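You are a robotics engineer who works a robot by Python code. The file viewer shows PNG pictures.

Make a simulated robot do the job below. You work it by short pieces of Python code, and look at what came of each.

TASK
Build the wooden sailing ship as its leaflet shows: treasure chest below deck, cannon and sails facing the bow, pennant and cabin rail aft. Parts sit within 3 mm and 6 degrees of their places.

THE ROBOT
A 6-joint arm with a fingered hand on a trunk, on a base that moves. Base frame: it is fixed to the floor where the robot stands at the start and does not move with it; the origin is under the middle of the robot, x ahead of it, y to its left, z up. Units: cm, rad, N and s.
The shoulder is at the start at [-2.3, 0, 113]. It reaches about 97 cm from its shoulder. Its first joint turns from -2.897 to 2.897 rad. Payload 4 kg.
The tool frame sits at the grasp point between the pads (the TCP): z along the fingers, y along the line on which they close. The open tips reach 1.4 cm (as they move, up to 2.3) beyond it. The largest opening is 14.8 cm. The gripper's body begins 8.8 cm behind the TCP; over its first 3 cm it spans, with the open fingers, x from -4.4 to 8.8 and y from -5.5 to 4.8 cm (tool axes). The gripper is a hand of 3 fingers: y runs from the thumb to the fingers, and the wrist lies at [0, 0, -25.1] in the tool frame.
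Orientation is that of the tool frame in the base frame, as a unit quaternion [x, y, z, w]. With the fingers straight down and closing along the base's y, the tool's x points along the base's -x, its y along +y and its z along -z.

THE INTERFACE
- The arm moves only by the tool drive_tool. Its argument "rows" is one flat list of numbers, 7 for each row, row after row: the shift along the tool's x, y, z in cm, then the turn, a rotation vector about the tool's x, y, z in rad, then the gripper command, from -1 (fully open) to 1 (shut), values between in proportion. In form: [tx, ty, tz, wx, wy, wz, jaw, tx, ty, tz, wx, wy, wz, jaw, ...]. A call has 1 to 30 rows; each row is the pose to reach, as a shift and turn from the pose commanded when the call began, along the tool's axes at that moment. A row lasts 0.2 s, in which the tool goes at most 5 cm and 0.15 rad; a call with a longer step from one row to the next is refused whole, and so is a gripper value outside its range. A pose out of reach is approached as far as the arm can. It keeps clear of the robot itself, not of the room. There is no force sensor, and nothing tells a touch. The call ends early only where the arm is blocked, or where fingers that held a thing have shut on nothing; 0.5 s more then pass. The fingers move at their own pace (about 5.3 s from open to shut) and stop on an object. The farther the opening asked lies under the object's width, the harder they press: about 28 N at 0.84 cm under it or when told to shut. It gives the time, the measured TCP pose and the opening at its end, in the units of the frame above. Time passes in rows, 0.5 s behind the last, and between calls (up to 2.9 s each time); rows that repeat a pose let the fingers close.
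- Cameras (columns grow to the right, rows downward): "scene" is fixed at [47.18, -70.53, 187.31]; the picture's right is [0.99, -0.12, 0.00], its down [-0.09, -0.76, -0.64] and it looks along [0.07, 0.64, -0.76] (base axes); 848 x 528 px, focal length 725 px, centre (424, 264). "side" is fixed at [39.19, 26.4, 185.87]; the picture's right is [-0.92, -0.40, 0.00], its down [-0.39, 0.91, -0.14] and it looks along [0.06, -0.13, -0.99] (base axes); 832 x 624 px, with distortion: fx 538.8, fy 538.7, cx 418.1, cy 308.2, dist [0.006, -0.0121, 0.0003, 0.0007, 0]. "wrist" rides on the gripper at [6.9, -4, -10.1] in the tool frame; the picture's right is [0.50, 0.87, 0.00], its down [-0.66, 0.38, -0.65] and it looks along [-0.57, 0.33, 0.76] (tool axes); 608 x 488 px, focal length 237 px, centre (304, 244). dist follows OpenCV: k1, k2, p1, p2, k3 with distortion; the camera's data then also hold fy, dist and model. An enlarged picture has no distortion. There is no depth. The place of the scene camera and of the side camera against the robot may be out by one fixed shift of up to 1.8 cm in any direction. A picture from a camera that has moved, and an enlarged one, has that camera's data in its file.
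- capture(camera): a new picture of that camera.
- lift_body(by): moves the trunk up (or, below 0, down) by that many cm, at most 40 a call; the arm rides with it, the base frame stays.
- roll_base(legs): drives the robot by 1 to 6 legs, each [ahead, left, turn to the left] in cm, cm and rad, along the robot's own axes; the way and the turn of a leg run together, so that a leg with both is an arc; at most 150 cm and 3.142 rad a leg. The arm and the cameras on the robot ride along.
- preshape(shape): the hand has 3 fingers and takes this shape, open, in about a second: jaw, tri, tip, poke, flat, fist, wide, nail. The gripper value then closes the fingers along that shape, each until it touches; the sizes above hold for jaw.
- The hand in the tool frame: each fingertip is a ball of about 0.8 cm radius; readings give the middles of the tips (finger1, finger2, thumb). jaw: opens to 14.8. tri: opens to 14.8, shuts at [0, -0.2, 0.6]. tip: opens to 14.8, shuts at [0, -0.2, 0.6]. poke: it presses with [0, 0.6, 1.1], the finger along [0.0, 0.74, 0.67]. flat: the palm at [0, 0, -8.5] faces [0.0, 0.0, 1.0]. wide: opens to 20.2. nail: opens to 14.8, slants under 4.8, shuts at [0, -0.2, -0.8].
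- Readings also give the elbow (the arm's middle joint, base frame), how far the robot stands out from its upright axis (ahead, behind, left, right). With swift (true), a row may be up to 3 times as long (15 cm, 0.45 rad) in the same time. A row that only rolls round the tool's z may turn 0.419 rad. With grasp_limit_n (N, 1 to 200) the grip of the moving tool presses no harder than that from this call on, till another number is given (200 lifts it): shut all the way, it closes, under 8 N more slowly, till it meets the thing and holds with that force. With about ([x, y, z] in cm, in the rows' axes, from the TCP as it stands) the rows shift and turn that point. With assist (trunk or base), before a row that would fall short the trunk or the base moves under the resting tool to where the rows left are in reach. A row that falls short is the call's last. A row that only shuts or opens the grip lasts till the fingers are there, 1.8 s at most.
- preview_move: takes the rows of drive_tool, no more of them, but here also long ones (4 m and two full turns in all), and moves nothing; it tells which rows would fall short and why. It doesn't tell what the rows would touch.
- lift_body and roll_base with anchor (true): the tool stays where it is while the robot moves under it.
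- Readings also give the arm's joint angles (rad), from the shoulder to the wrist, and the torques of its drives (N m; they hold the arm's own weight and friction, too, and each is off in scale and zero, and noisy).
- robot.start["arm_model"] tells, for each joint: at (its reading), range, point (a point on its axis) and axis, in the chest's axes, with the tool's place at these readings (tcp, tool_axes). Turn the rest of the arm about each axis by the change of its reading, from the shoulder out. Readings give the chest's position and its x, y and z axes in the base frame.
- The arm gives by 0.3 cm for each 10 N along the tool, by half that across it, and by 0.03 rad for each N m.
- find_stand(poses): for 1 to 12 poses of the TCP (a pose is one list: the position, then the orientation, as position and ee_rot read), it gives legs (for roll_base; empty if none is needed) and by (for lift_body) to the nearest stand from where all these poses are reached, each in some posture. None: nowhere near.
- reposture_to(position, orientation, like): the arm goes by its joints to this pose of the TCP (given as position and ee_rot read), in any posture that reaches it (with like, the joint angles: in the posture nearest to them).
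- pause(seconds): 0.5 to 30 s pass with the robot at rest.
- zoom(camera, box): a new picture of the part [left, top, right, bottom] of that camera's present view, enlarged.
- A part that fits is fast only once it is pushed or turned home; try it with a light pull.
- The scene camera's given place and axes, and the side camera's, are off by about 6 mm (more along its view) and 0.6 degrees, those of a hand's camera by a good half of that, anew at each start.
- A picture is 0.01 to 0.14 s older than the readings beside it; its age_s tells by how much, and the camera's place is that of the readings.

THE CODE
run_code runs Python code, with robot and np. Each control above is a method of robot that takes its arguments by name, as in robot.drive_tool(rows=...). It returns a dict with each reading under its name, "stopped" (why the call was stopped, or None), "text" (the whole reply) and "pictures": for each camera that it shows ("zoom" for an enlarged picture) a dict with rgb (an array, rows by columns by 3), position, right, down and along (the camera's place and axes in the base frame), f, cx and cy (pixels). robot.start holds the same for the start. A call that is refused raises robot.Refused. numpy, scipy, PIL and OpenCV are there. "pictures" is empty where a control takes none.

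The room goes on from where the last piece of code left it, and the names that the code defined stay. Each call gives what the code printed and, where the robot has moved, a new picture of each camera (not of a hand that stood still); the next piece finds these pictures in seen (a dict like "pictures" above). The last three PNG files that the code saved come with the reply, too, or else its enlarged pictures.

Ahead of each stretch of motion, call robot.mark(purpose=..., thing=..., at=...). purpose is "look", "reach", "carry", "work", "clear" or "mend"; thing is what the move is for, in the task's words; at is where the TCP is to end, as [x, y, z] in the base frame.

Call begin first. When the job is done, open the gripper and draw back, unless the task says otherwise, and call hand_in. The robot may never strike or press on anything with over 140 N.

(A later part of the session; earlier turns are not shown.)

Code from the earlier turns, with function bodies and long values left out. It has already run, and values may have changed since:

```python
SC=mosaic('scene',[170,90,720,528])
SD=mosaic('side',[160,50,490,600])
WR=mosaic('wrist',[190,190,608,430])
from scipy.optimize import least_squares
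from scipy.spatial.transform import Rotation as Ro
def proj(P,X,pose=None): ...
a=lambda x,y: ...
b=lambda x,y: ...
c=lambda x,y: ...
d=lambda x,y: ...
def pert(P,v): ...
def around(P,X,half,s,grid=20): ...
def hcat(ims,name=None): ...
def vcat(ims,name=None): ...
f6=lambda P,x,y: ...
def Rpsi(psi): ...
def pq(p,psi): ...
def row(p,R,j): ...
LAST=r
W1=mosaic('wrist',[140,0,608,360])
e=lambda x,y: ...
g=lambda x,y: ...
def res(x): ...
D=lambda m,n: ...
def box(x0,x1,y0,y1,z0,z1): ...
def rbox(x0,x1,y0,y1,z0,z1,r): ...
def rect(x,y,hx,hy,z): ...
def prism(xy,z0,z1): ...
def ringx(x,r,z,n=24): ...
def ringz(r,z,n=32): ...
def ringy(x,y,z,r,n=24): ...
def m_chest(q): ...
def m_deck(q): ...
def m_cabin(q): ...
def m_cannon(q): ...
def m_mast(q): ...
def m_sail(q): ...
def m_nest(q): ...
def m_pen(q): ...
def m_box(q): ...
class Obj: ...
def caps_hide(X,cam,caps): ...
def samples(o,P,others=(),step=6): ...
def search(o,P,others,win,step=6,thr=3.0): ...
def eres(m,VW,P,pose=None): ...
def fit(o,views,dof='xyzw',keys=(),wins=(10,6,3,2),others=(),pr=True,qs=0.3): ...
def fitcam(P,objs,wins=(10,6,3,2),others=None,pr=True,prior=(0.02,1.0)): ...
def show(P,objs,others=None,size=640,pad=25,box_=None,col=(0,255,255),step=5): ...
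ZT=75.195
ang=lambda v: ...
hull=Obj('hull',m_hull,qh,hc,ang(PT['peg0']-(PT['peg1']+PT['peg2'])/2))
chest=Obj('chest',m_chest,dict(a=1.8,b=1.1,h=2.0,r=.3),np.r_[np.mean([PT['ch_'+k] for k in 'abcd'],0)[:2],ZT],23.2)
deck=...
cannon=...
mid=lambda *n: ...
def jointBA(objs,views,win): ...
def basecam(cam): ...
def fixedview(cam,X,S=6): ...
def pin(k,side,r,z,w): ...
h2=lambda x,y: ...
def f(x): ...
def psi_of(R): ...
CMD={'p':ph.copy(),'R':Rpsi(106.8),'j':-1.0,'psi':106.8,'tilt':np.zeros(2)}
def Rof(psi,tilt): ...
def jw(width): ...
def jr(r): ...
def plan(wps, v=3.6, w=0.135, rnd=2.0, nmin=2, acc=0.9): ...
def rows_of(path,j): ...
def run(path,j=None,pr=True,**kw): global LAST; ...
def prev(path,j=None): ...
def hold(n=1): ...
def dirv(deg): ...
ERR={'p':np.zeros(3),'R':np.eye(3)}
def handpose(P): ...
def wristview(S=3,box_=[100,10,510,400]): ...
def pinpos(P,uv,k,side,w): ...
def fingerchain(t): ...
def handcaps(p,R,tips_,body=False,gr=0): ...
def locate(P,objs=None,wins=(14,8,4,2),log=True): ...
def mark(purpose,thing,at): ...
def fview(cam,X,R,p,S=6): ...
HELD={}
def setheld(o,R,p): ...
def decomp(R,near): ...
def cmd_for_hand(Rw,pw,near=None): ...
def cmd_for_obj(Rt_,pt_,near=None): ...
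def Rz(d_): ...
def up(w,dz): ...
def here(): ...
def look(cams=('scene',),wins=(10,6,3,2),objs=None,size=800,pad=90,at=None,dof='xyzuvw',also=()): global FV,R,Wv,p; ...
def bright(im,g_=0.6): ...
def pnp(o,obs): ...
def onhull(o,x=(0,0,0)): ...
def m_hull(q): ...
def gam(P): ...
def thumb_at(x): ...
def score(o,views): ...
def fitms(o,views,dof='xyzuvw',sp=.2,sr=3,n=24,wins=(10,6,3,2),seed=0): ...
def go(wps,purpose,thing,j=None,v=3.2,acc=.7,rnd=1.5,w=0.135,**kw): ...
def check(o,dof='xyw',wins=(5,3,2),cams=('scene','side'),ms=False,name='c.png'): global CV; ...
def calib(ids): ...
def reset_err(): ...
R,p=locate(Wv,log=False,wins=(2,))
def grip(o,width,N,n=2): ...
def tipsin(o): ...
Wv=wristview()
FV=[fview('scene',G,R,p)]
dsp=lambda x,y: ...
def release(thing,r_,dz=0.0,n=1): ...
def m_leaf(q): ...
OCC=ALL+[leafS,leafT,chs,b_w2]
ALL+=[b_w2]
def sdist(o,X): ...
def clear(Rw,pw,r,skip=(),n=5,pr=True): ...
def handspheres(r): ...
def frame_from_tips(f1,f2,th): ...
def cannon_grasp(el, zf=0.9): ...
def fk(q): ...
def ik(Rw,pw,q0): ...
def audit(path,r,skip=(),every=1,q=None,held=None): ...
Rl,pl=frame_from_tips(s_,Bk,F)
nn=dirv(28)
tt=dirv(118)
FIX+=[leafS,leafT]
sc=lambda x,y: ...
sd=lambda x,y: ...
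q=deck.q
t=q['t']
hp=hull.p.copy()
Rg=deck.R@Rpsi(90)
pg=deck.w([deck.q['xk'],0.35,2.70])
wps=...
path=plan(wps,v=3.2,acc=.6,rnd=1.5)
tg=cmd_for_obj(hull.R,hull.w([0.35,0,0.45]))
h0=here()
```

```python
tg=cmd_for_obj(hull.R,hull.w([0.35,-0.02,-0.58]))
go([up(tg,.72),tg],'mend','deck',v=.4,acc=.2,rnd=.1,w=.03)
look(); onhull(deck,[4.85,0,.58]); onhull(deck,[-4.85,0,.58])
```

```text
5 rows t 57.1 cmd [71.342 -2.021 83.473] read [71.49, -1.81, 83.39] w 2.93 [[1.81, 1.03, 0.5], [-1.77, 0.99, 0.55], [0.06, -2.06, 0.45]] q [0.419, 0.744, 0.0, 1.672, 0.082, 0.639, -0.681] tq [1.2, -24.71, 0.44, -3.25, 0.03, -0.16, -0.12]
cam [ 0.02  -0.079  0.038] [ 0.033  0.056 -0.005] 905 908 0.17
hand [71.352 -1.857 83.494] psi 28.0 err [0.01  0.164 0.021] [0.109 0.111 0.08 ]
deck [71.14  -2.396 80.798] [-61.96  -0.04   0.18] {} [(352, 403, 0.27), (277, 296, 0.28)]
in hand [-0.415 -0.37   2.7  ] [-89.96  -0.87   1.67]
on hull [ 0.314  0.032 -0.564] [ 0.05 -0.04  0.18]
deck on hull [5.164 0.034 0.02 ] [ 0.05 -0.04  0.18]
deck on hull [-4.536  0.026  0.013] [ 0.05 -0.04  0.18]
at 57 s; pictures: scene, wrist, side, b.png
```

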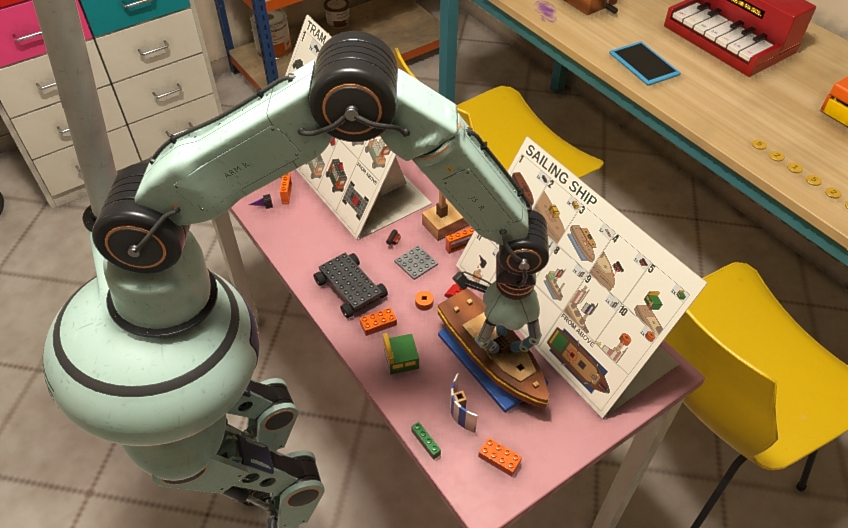

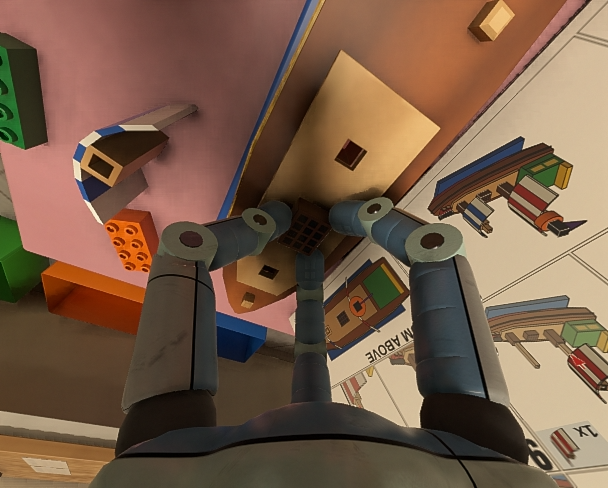

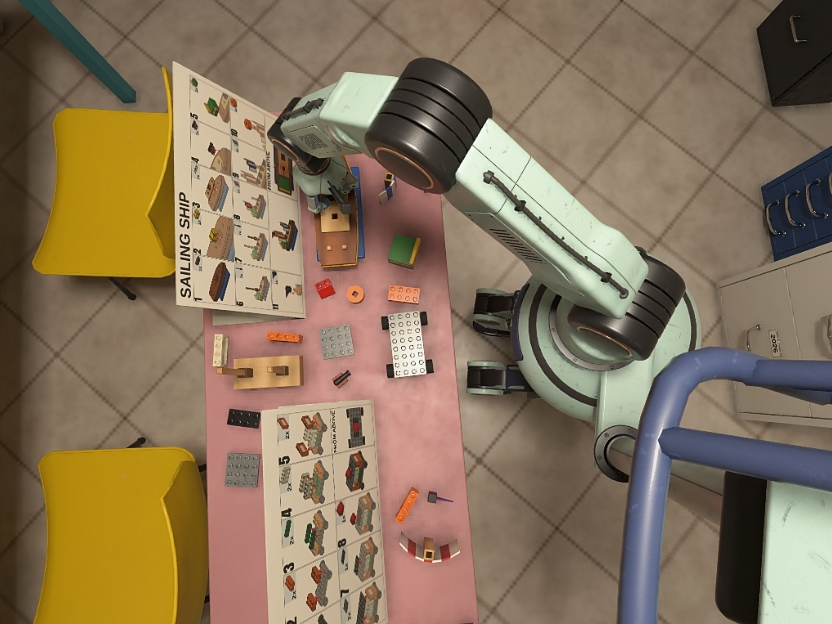

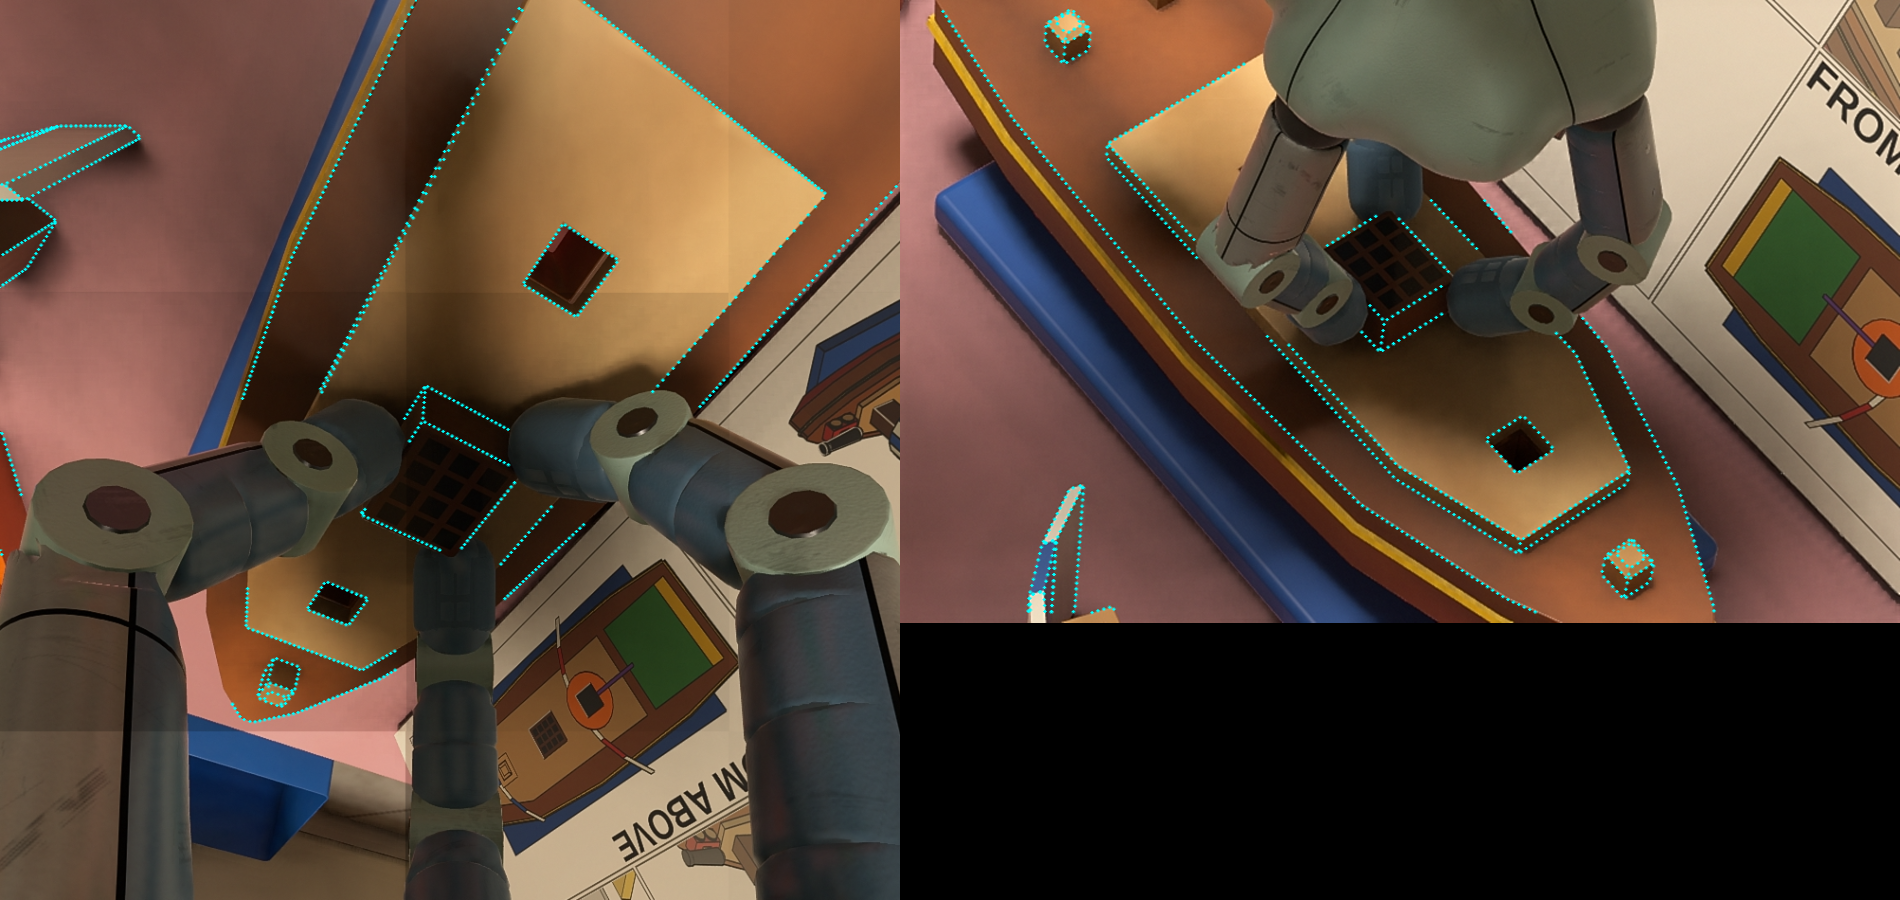

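```python
release('deck',3.0); FIX.append(deck)
def go(wps,purpose,thing,j=None,v=3.2,acc=.7,rnd=1.5,w=0.135,jat=0,**kw):
    path=plan(wps,v=v,acc=acc,rnd=rnd,w=w)
    if j is not None and jat: j=[CMD['j']]*jat+[j]*(len(path)-jat)
    t=robot.preview_move(rows=rows_of(path,j)[0])['text']
    assert t.startswith('every row'),t
    mark(purpose,thing,path[-1,:3]); return run(path,j,**kw)
ERR['p']=np.array([.045,.05,0.0]); ERR['R']=np.eye(3)
Rg,pg=cannon.R@Rl,cannon.w(pl)
tg=cmd_for_hand(Rg,pg,92); h0=here()
wps=[up(h0,3),(h0[0]+[-5,3,4.5],h0[1]+10,h0[2]),(tg[0]-3.5*nn-3*tt+[0,0,6.5],tg[1]-3,tg[2]*.95),(tg[0]-.2*nn-.15*tt+[0,0,2.0],tg[1],tg[2])]
go(wps,'reach','cannon',jr(2.58),v=3.2,acc=.6,rnd=1.5,jat=7)
look(at=cannon.p+[0,0,2]); tipsin(cannon); clear(R,p,2.6); check(deck,'xyzw')
```

```text
1 rows t 58.4 cmd [71.342 -2.021 83.473] read [71.46, -1.8, 83.4] w 4.53 [[2.63, 1.54, 0.46], [-2.51, 1.38, 0.49], [0.08, -3.05, 0.64]] q [0.419, 0.744, 0.0, 1.674, 0.084, 0.635, -0.681] tq [1.39, -23.28, 0.67, -2.86, -0.1, -0.2, 0.0]
20 rows t 62.8 cmd [55.653 30.678 79.073] read [55.78, 30.87, 78.74] w 3.48 [[2.18, 1.28, 0.56], [-2.22, 1.2, 0.56], [0.02, -2.58, 0.64]] q [-0.155, 0.805, 0.0, 1.796, 0.438, 0.682, -1.536] tq [-0.37, -23.89, 0.58, -2.01, 0.13, 0.22, -0.14]
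cam [-0.066 -0.138 -0.034] [-0.154  0.046 -0.064] 533 562 0.28
hand [55.574 30.759 79.01 ] psi 90.43 err [-0.079  0.081 -0.063] [-0.066 -0.138 -0.034]
tips in cannon [[0.26, -1.91, 4.19], [-1.87, 1.69, 2.82], [2.52, 1.62, 2.77]]
[(0.46, 'cannon', 'th0'), (0.99, 'leafT', 'f1j'), (1.95, 'block', 'f21'), (1.97, 'table', 'th0'), (2.19, 'b_gp', 'th0')]
deck [71.145 -2.407 80.794] [-62.    -0.04   0.18] {} [(437, 439, 0.32), (361, 382, 0.23)]
deck on hull [ 0.326  0.032 -0.568] [ 0.01 -0.04  0.18]
at 63 s; pictures: scene, wrist, side, b.png, c.png
```

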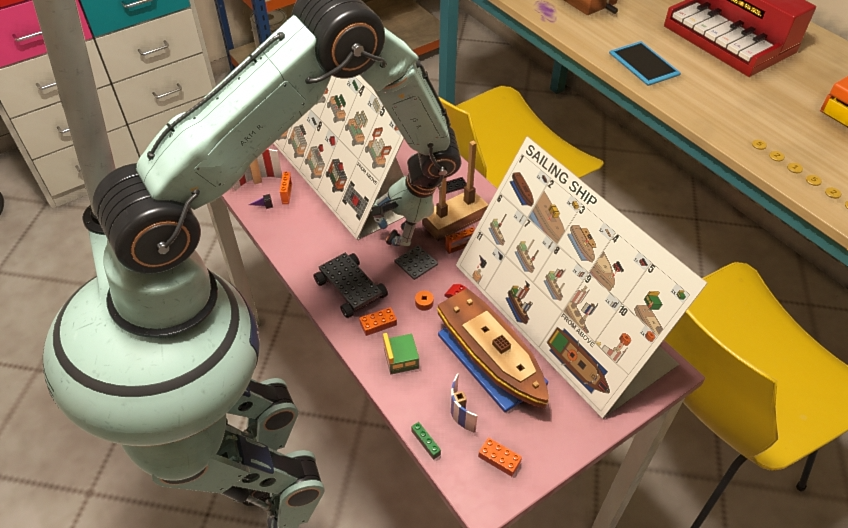

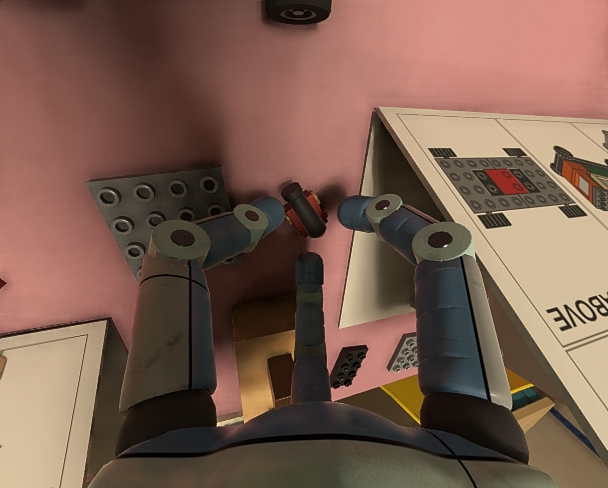

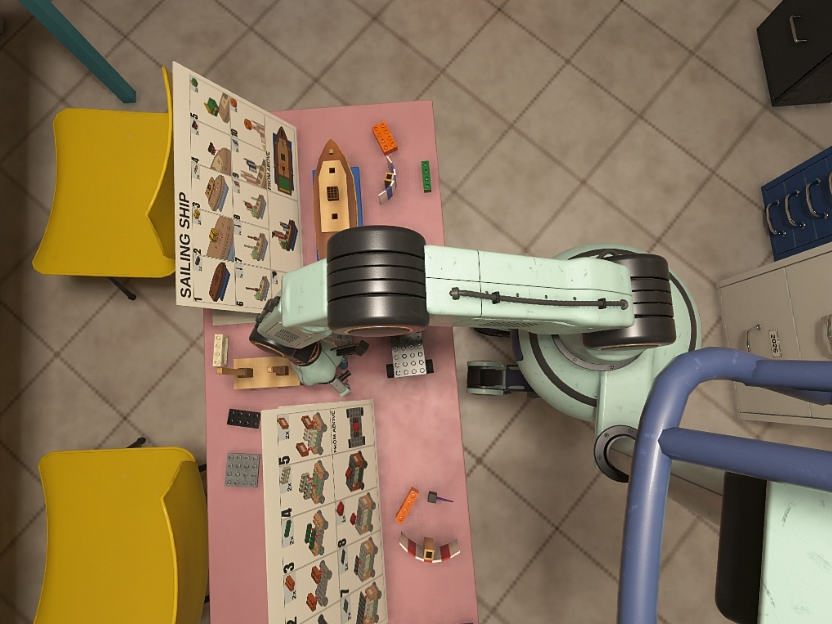

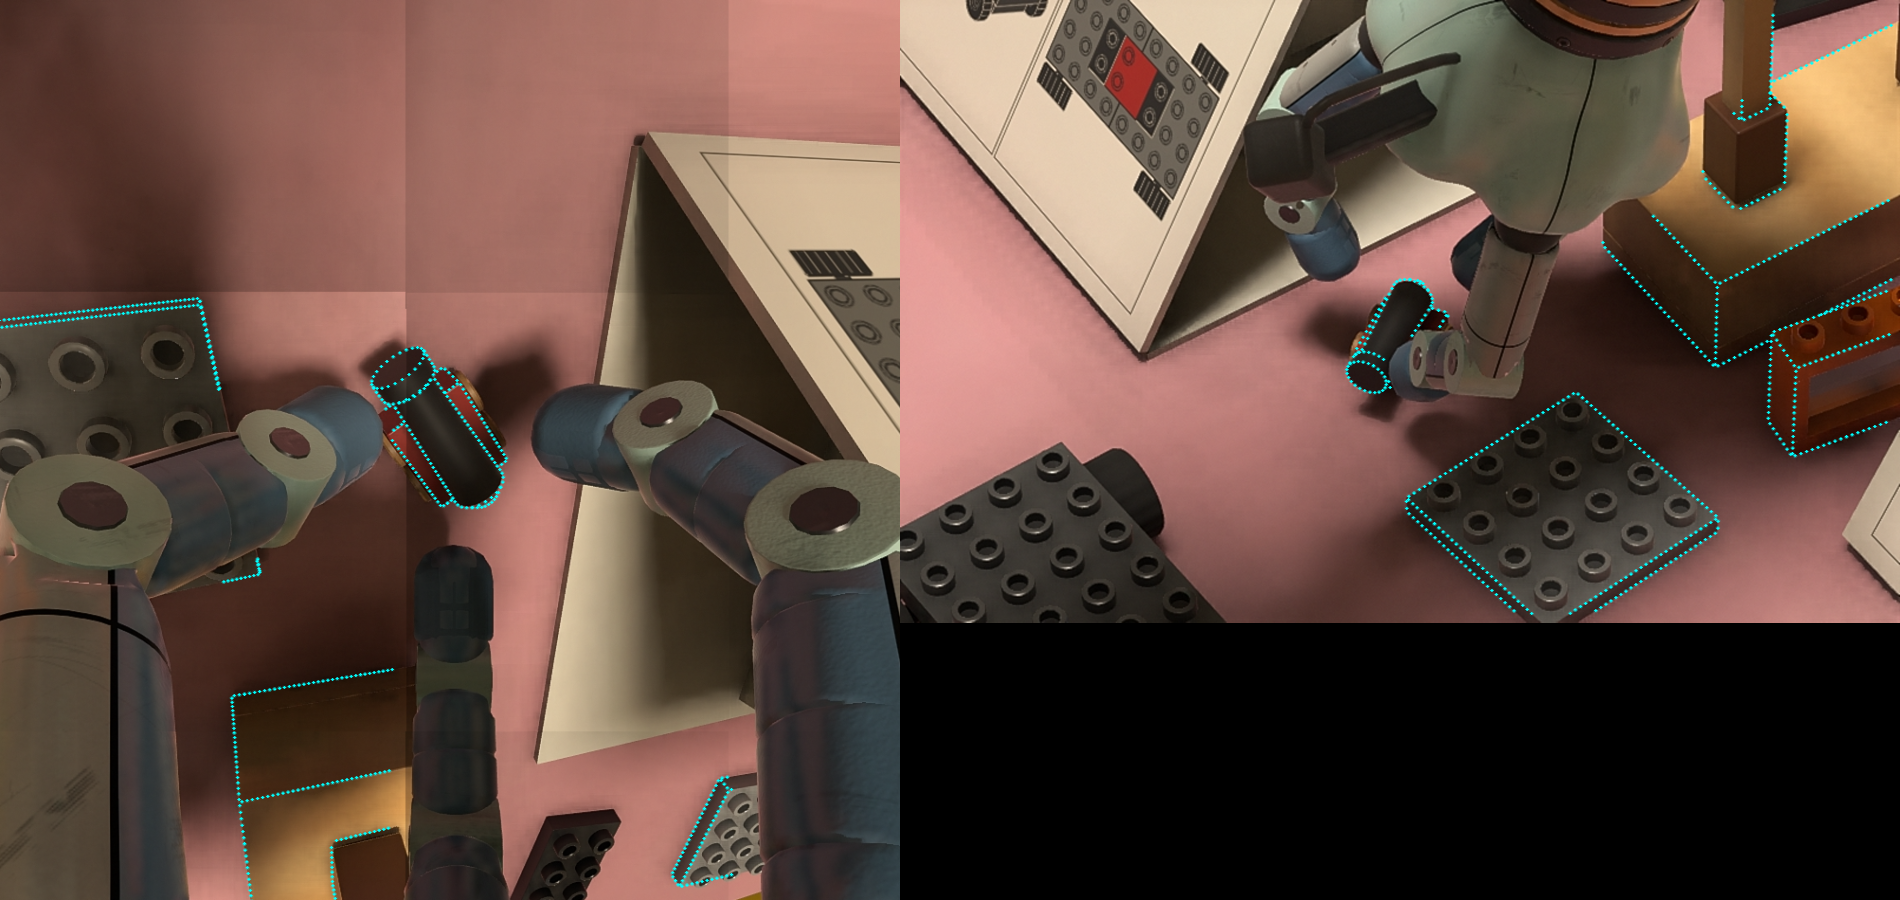

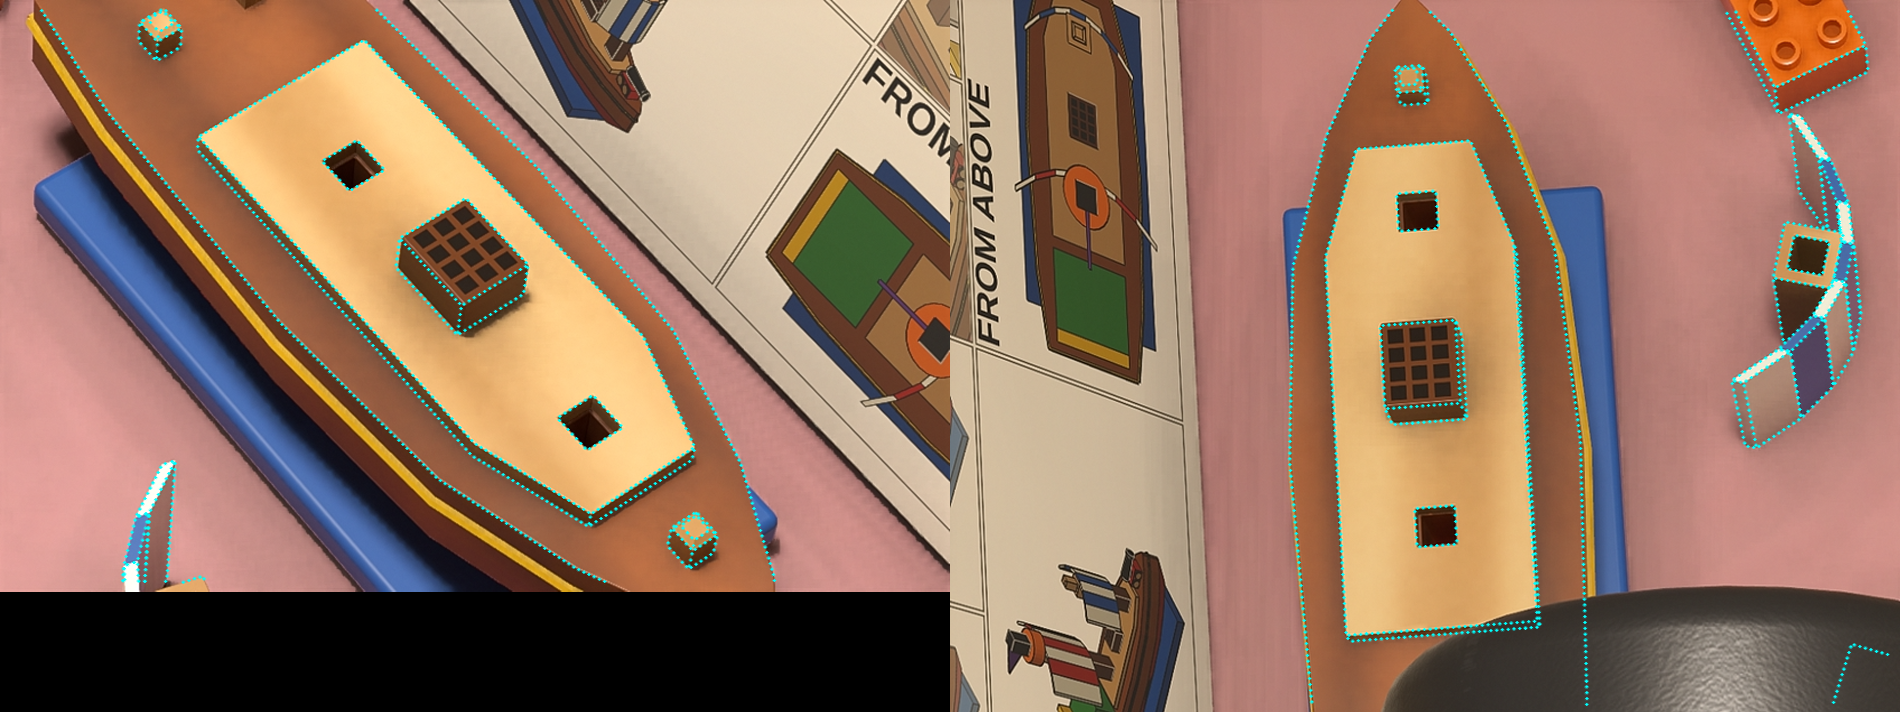

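```python
def blend_err(k=.5): ERR['p']=ERR['p']*(1-k)+k*np.array([.05,.11,.02]); ERR['R']=Ro.from_rotvec(Ro.from_matrix(ERR['R']).as_rotvec()*(1-k)).as_matrix()
blend_err(); tg=cmd_for_hand(Rg,pg,92)
go([up(tg,1.3),tg],'reach','cannon',v=.8,acc=.3,rnd=.2)
look(at=cannon.p+[0,0,2]); tipsin(cannon); clear(R,p,2.55); print('off',cannon.R.T@(p-pg))
```

```text
6 rows t 64.2 cmd [55.819 30.858 77.094] read [55.96, 30.95, 77.01] w 3.48 [[2.18, 1.28, 0.56], [-2.22, 1.2, 0.56], [0.04, -2.45, 0.62]] q [-0.155, 0.85, 0.0, 1.768, 0.447, 0.663, -1.548] tq [-1.28, -21.25, 0.62, -1.18, 0.07, 0.24, -0.02]
cam [-0.055 -0.151 -0.062] [-0.028 -0.052  0.097] 486 522 0.3
hand [55.813 30.888 77.173] psi 90.41 err [-0.006  0.029  0.079] [-0.088 -0.221 -0.079]
tips in cannon [[0.03, -1.76, 2.35], [-2.09, 1.85, 0.99], [2.2, 1.7, 0.98]]
[(0.15, 'table', 'th0'), (0.21, 'cannon', 'f20'), (0.72, 'block', 'f21'), (1.04, 'b_gp', 'th0'), (1.1, 'leafT', 'f1j')]
off [0.055 0.038 0.1  ]
at 64 s; pictures: scene, wrist, side, b.png
```

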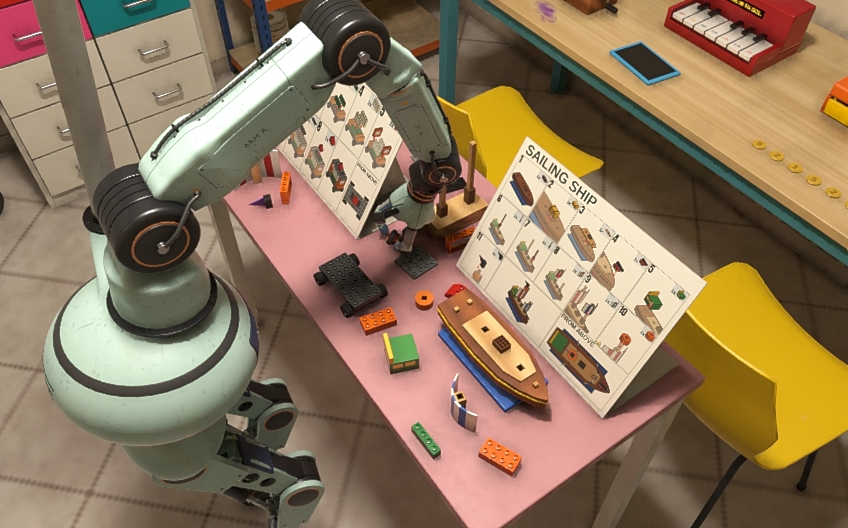

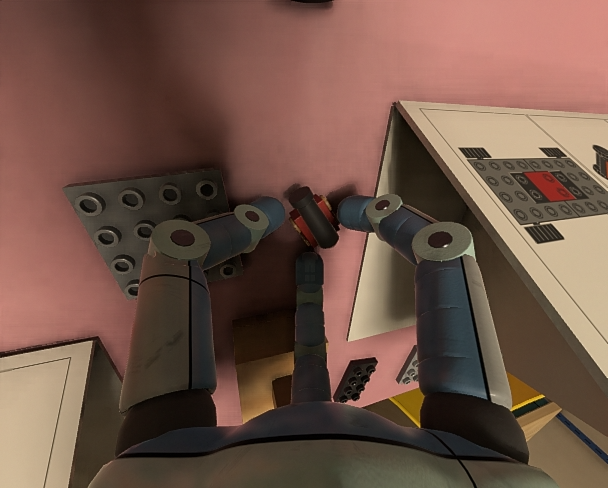

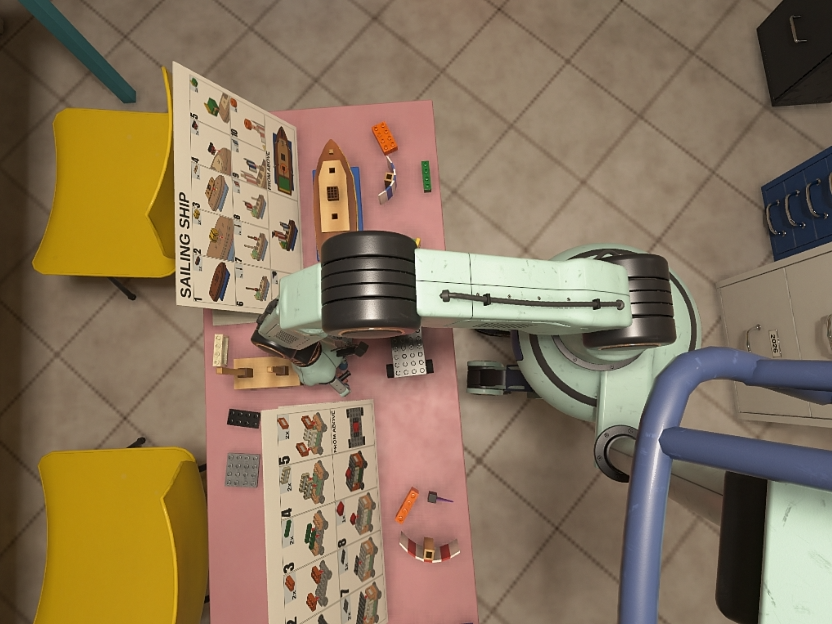

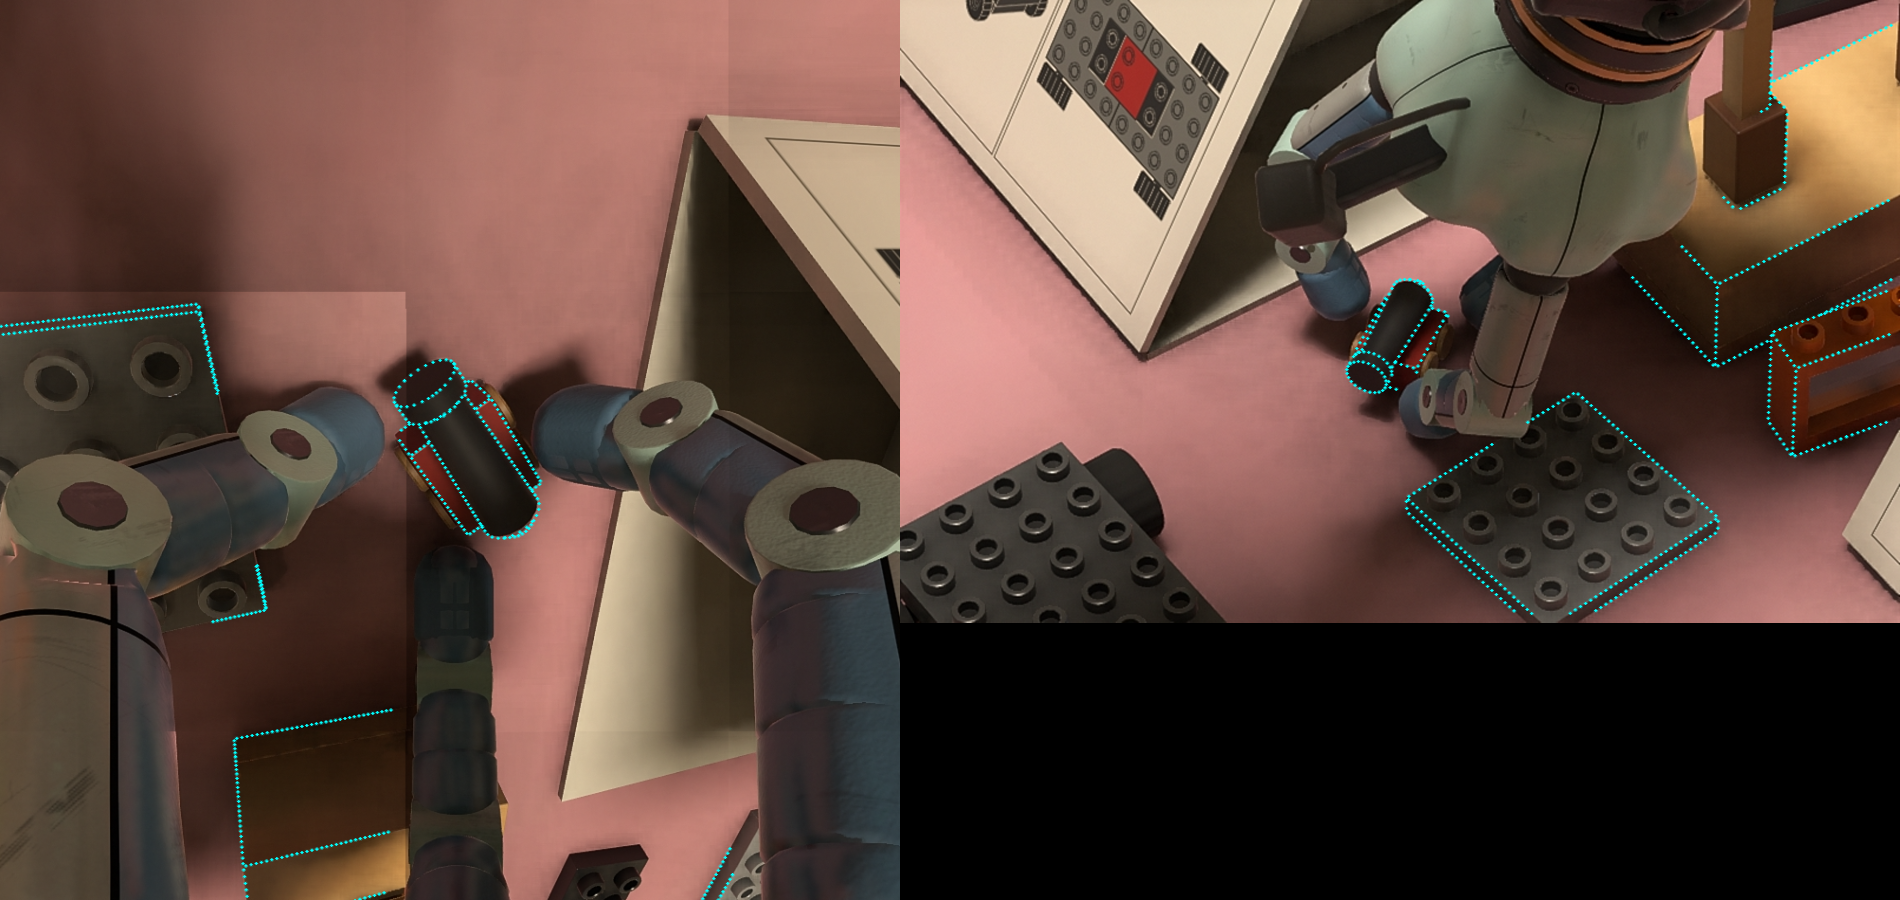

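```python
def regrip_look(o,ms=True,dof='xyzuvw',sp=.12,sr=4,cams=('scene',),n=16):
    global Wv,FV,R,p
    Wv=wristview(); R,p=locate(Wv); FV=[fview(c_,o.w(o.V.mean(0)),R,p) for c_ in cams]
    o.R=R@HELD['R']; o.p=R@HELD['p']+p
    for P in [Wv]+FV: gam(P)
    fitms(o,[Wv]+FV,dof,n=n,sp=sp,sr=sr); setheld(o,R,p); tipsin(o); onhull(o)
    hcat([bright(show(P,[o],OCC,800,70),.7) for P in [Wv]+FV],'b.png')
grip(cannon,1.6,8); regrip_look(cannon)
```

```text
in hand [0.02  0.073 2.135] [150.05  -0.04  20.71]
2 rows t 65.6 cmd [55.819 30.858 77.094] read [55.97, 31.11, 76.85] w 2.46 [[1.61, 0.89, 0.49], [-1.58, 0.87, 0.52], [-0.06, -1.88, 0.43]] q [-0.155, 0.855, 0.0, 1.763, 0.449, 0.672, -1.548] tq [-0.06, -24.12, 0.65, -1.79, 0.09, 0.32, -0.07]
cam [-0.009  0.197  0.042] [-0.043  0.085 -0.146] 312 336 0.24
hand [55.727 30.974 77.014] psi 90.41 err [-0.092  0.116 -0.08 ] [-0.097 -0.024 -0.037]
scores [0.6  0.59 0.59 0.54 0.5  0.4  0.38 0.36]
cannon [55.016 31.153 75.264] [-117.39   -1.77   -3.24] {} [(117, 124, 0.28), (73, 79, 0.42)]
in hand [ 0.122 -0.129  1.889] [149.9   -1.77  17.65]
tips in cannon [[-0.09, -1.29, 1.88], [-1.67, 1.36, 1.06], [1.47, 1.42, 1.03]]
cannon on hull [-36.878   1.541  -6.098] [-55.38  -1.77  -3.24]
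at 66 s; pictures: scene, wrist, side, b.png
```

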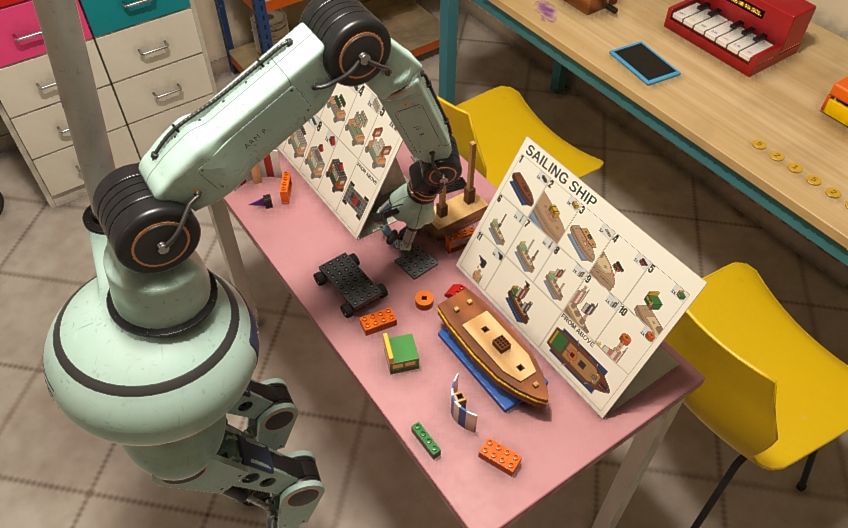

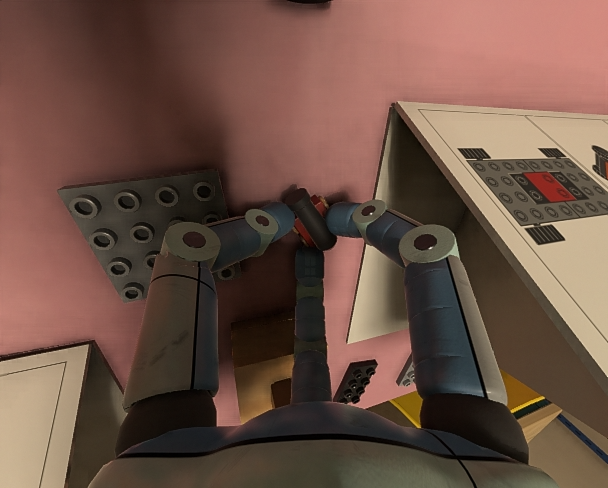

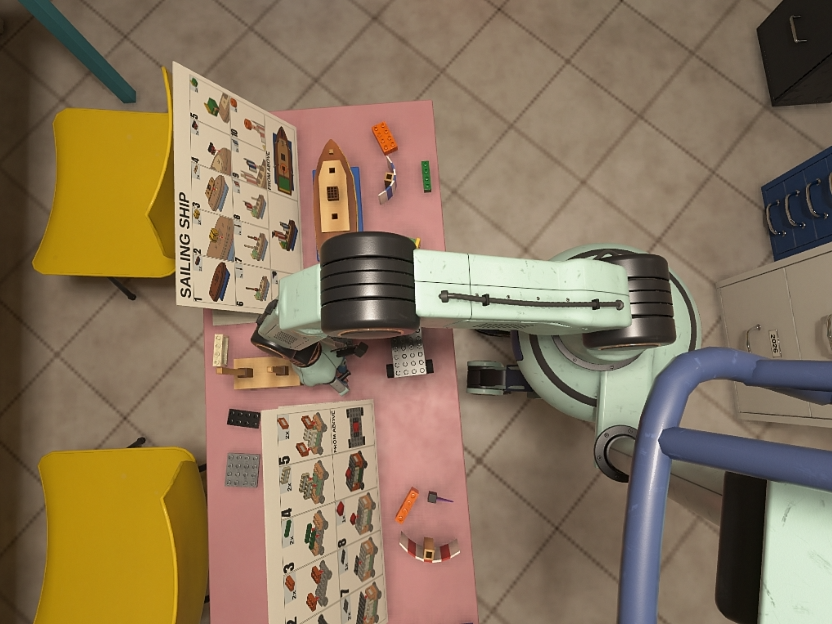

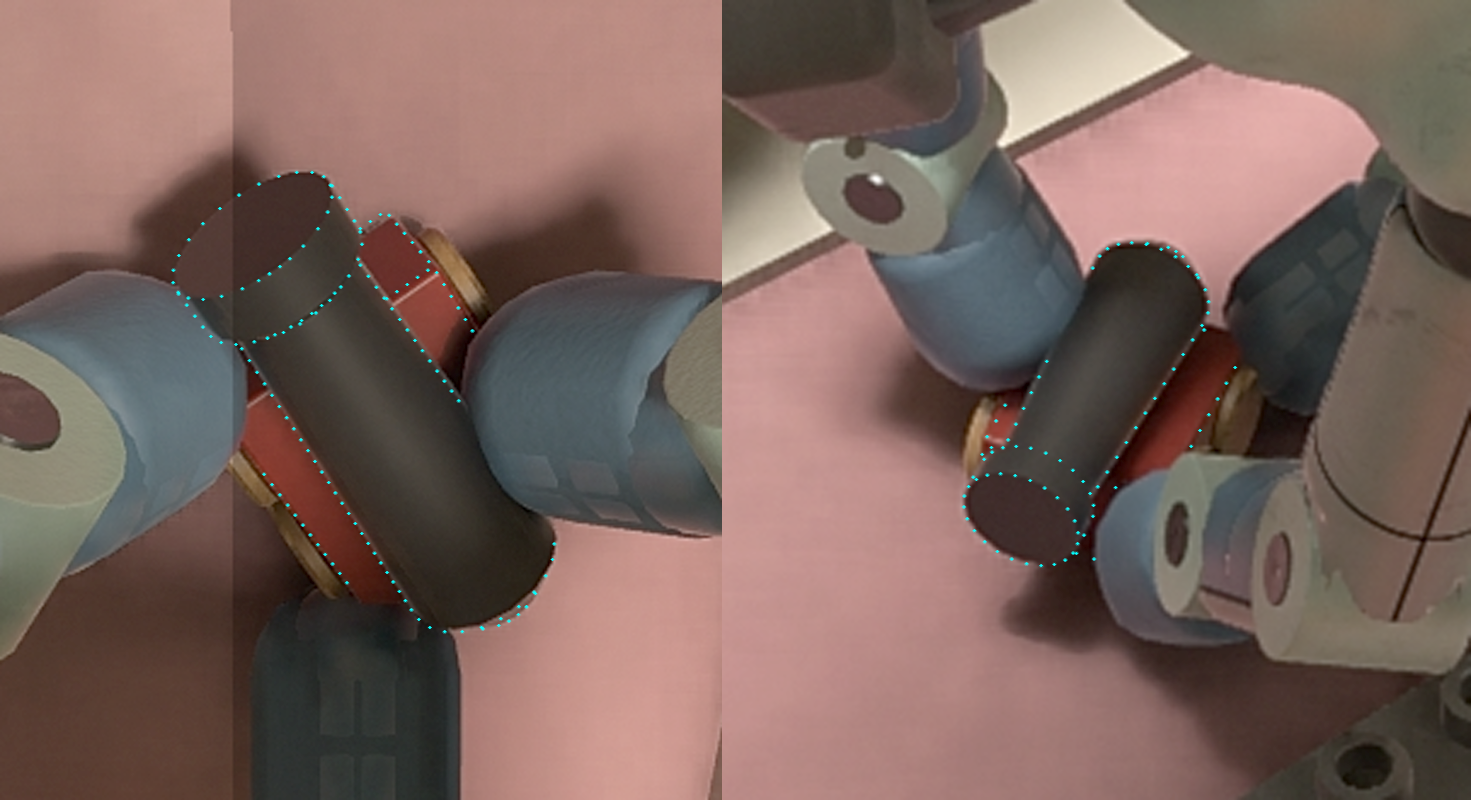

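```python
def wristzoom(X,S):
    B=dict(robot.start['pictures']['wrist']); B['pose']=Wv['pose']; u=proj(B,X); w,h=608/S,488/S
    l=float(np.clip(u[0]-w/2,0,608-w)); t=float(np.clip(u[1]-h/2,0,488-h))
    P=dict(robot.zoom(camera='wrist',box=[l,t,l+w,t+h])['pictures']['zoom']); P['pose']=Wv['pose']; P['caps']=handcaps(p,R,LAST['fingertips'],gr=-.08); return gam(P)
def regrip_look(o,dof='xyzuvw',sp=.12,sr=4,cams=('scene',),n=16,S=4,at=None,wide=False,pad=70):
    global Wv,FV,R,p,Wz
    Wv=wristview(); R,p=handpose(Wv)
    if HELD: o.R=R@HELD['R']; o.p=R@HELD['p']+p
    R,p=locate(Wv)
    if HELD: o.R=R@HELD['R']; o.p=R@HELD['p']+p
    X=o.w(o.V.mean(0) if at is None else at)
    FV=[gam(fview(c_,X,R,p)) for c_ in cams]; Wz=wristzoom(X,S) if S else gam(Wv)
    fitms(o,[Wz]+FV+([Wv] if wide else []),dof,n=n,sp=sp,sr=sr)
    if HELD: setheld(o,R,p)
    tipsin(o); onhull(o)
    hcat([bright(show(P,[o],OCC,800,pad),.7) for P in [Wz]+FV],'b.png')
h0=here()
go([(h0[0]-.5*nn-.5*tt+[0,0,3],h0[1],h0[2])],'carry','cannon',v=1,acc=.3)
regrip_look(cannon,n=30)
```

```text
7 rows t 67.5 cmd [55.612 30.182 80.094] read [55.63, 30.21, 79.83] w 2.46 [[1.61, 0.89, 0.49], [-1.58, 0.87, 0.52], [-0.06, -1.88, 0.43]] q [-0.145, 0.777, 0.0, 1.81, 0.431, 0.702, -1.536] tq [-0.27, -23.19, 0.71, -2.67, 0.04, 0.35, -0.06]
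cam [ 0.034  0.219 -0.056] [-0.017 -0.073  0.085] 517 546 0.17
hand [55.468 30.228 80.09 ] psi 90.32 err [-0.144  0.046 -0.005] [-0.063  0.196 -0.093]
scores [0.57 0.57 0.57 0.57 0.57 0.57 0.56 0.54]
cannon [54.796 30.429 78.294] [-117.51   -1.49   -2.06] {} [(150, 171, 0.31), (73, 79, 0.46)]
in hand [ 0.063 -0.118  1.923] [149.96  -1.42  19.04]
tips in cannon [[-0.06, -1.27, 1.96], [-1.64, 1.35, 1.06], [1.5, 1.41, 1.05]]
cannon on hull [-36.342   1.006  -3.068] [-55.5   -1.49  -2.06]
at 67 s; pictures: scene, wrist, side, b.png
```

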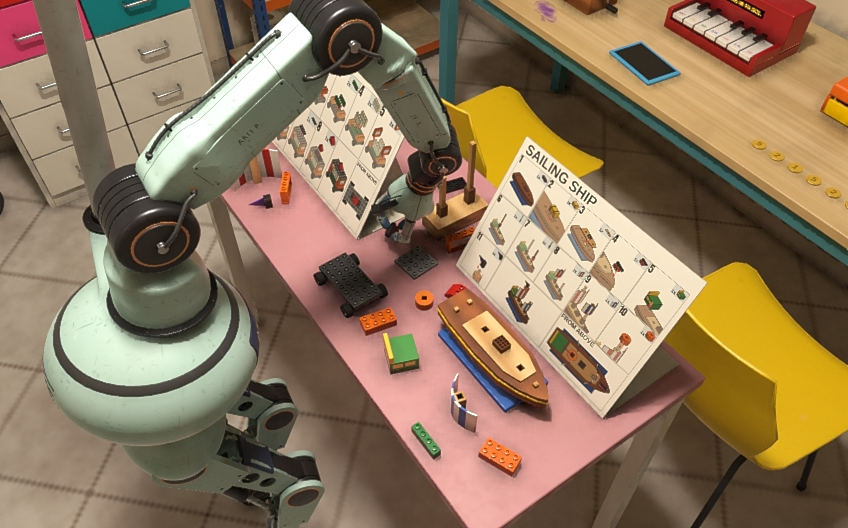

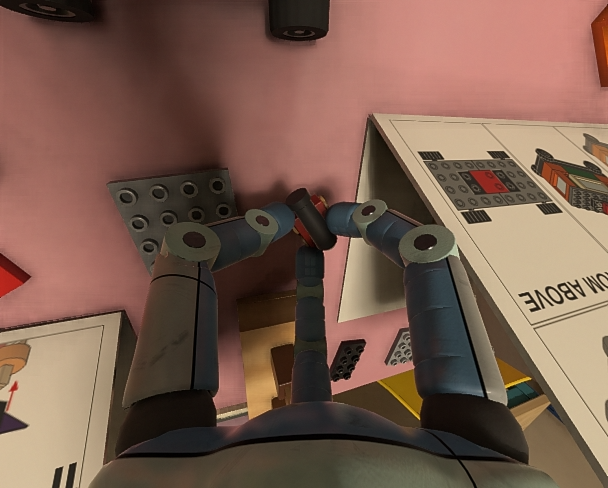

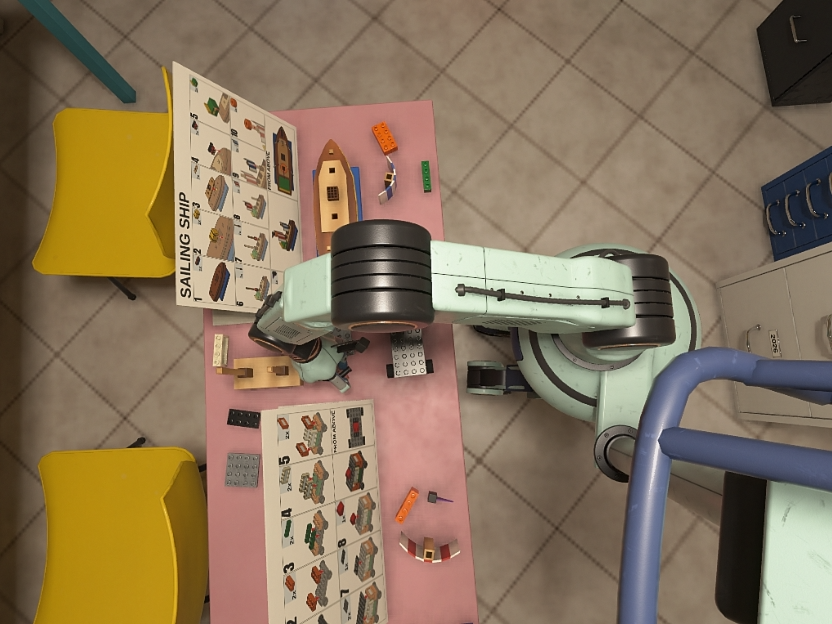

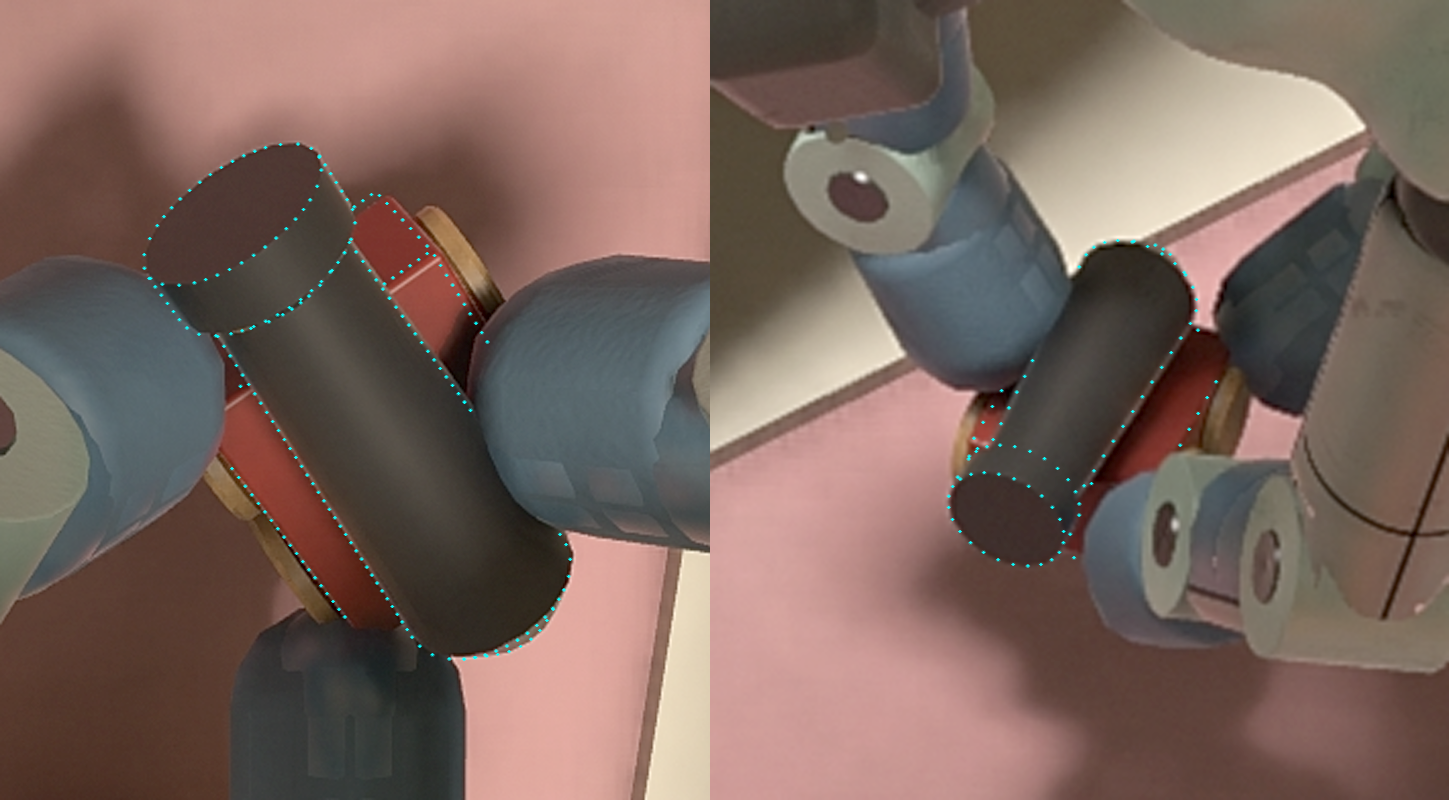

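```python
import copy
def shapefit(sets,keys,wins=(5,3,2,2),qs=.1):
    q00=dict(sets[0][0].q)
    for win in wins:
        Ms=[[(P,m) for P,m in [(P,search(o,P,oc,win)) for P in vs] if m is not None and len(m['I'])] for o,vs,dof,oc in sets]
        def un(x):
            q=dict(sets[0][0].q)
            for k,dv in zip(keys,x): q[k]+=dv
            n=len(keys); ps=[]
            for o,vs,dof,oc in sets:
                v=np.zeros(6); v[['xyzuvw'.index(ch) for ch in dof]]=x[n:n+len(dof)]; n+=len(dof); ps.append((Ro.from_rotvec(v[3:]).as_matrix()@o.R,o.p+v[:3]))
            return q,ps
        def f(x):
            q,ps=un(x); V=sets[0][0].verts(q)
            return np.concatenate([eres(m,V@R_.T+p_,P) for (R_,p_),M in zip(ps,Ms) for P,m in M]+[[(q[k]-q00[k])/qs for k in keys]])
        s=least_squares(f,np.zeros(len(keys)+sum(len(s_[2]) for s_ in sets)),loss='cauchy',f_scale=max(.6,win/4)); q,ps=un(s.x)
        for (o,*_),(R_,p_) in zip(sets,ps): o.q=dict(q); o.R,o.p=R_,p_; o.build()
    print({k:round(float(q[k]),3) for k in keys},[[round(float(np.median(np.abs(eres(m,s_[0].w(s_[0].V),P)))),2) for P,m in M] for s_,M in zip(sets,Ms)])
cannon.q.update(h=1.2,b=.99,a=1.17); cannon.build()
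c0=Obj('c0',m_cannon,cannon.q,[55.127,31.313,ZT],-117.9)
nocap=lambda P:{k:v for k,v in P.items() if k!='caps'}
shapefit([(cannon,[Wz]+FV,'xyzuvw',[]),(c0,[SD,SC,nocap(WR),nocap(W1)],'xyw',[])],list(cannon.q),wins=(7,5,3,2,2))
setheld(cannon,R,p); print(c0.p)
vcat([hcat([bright(show(P,[cannon],[],700,50),.7) for P in [Wz]+FV]),hcat([bright(show(P,[c0],[],400,12),.7) for P in [SD,SC,nocap(WR),nocap(W1)]])],'b.png');
```

```text
{'a': 1.182, 'b': 1.024, 'h': 1.146, 'z': 1.82, 'x0': -1.188, 'r0': 0.33, 'x1': -0.839, 'r1': 0.644, 'x2': 2.106, 'r2': 0.509, 'x3': 2.202, 'x4': 2.605, 'r3': 0.623} [[0.26, 0.32], [0.49, 0.37, 0.48, 0.39]]
in hand [ 0.061 -0.06   1.917] [150.28  -0.88  18.78]
[55.153 31.316 75.195]
at 67 s; pictures: b.png
```

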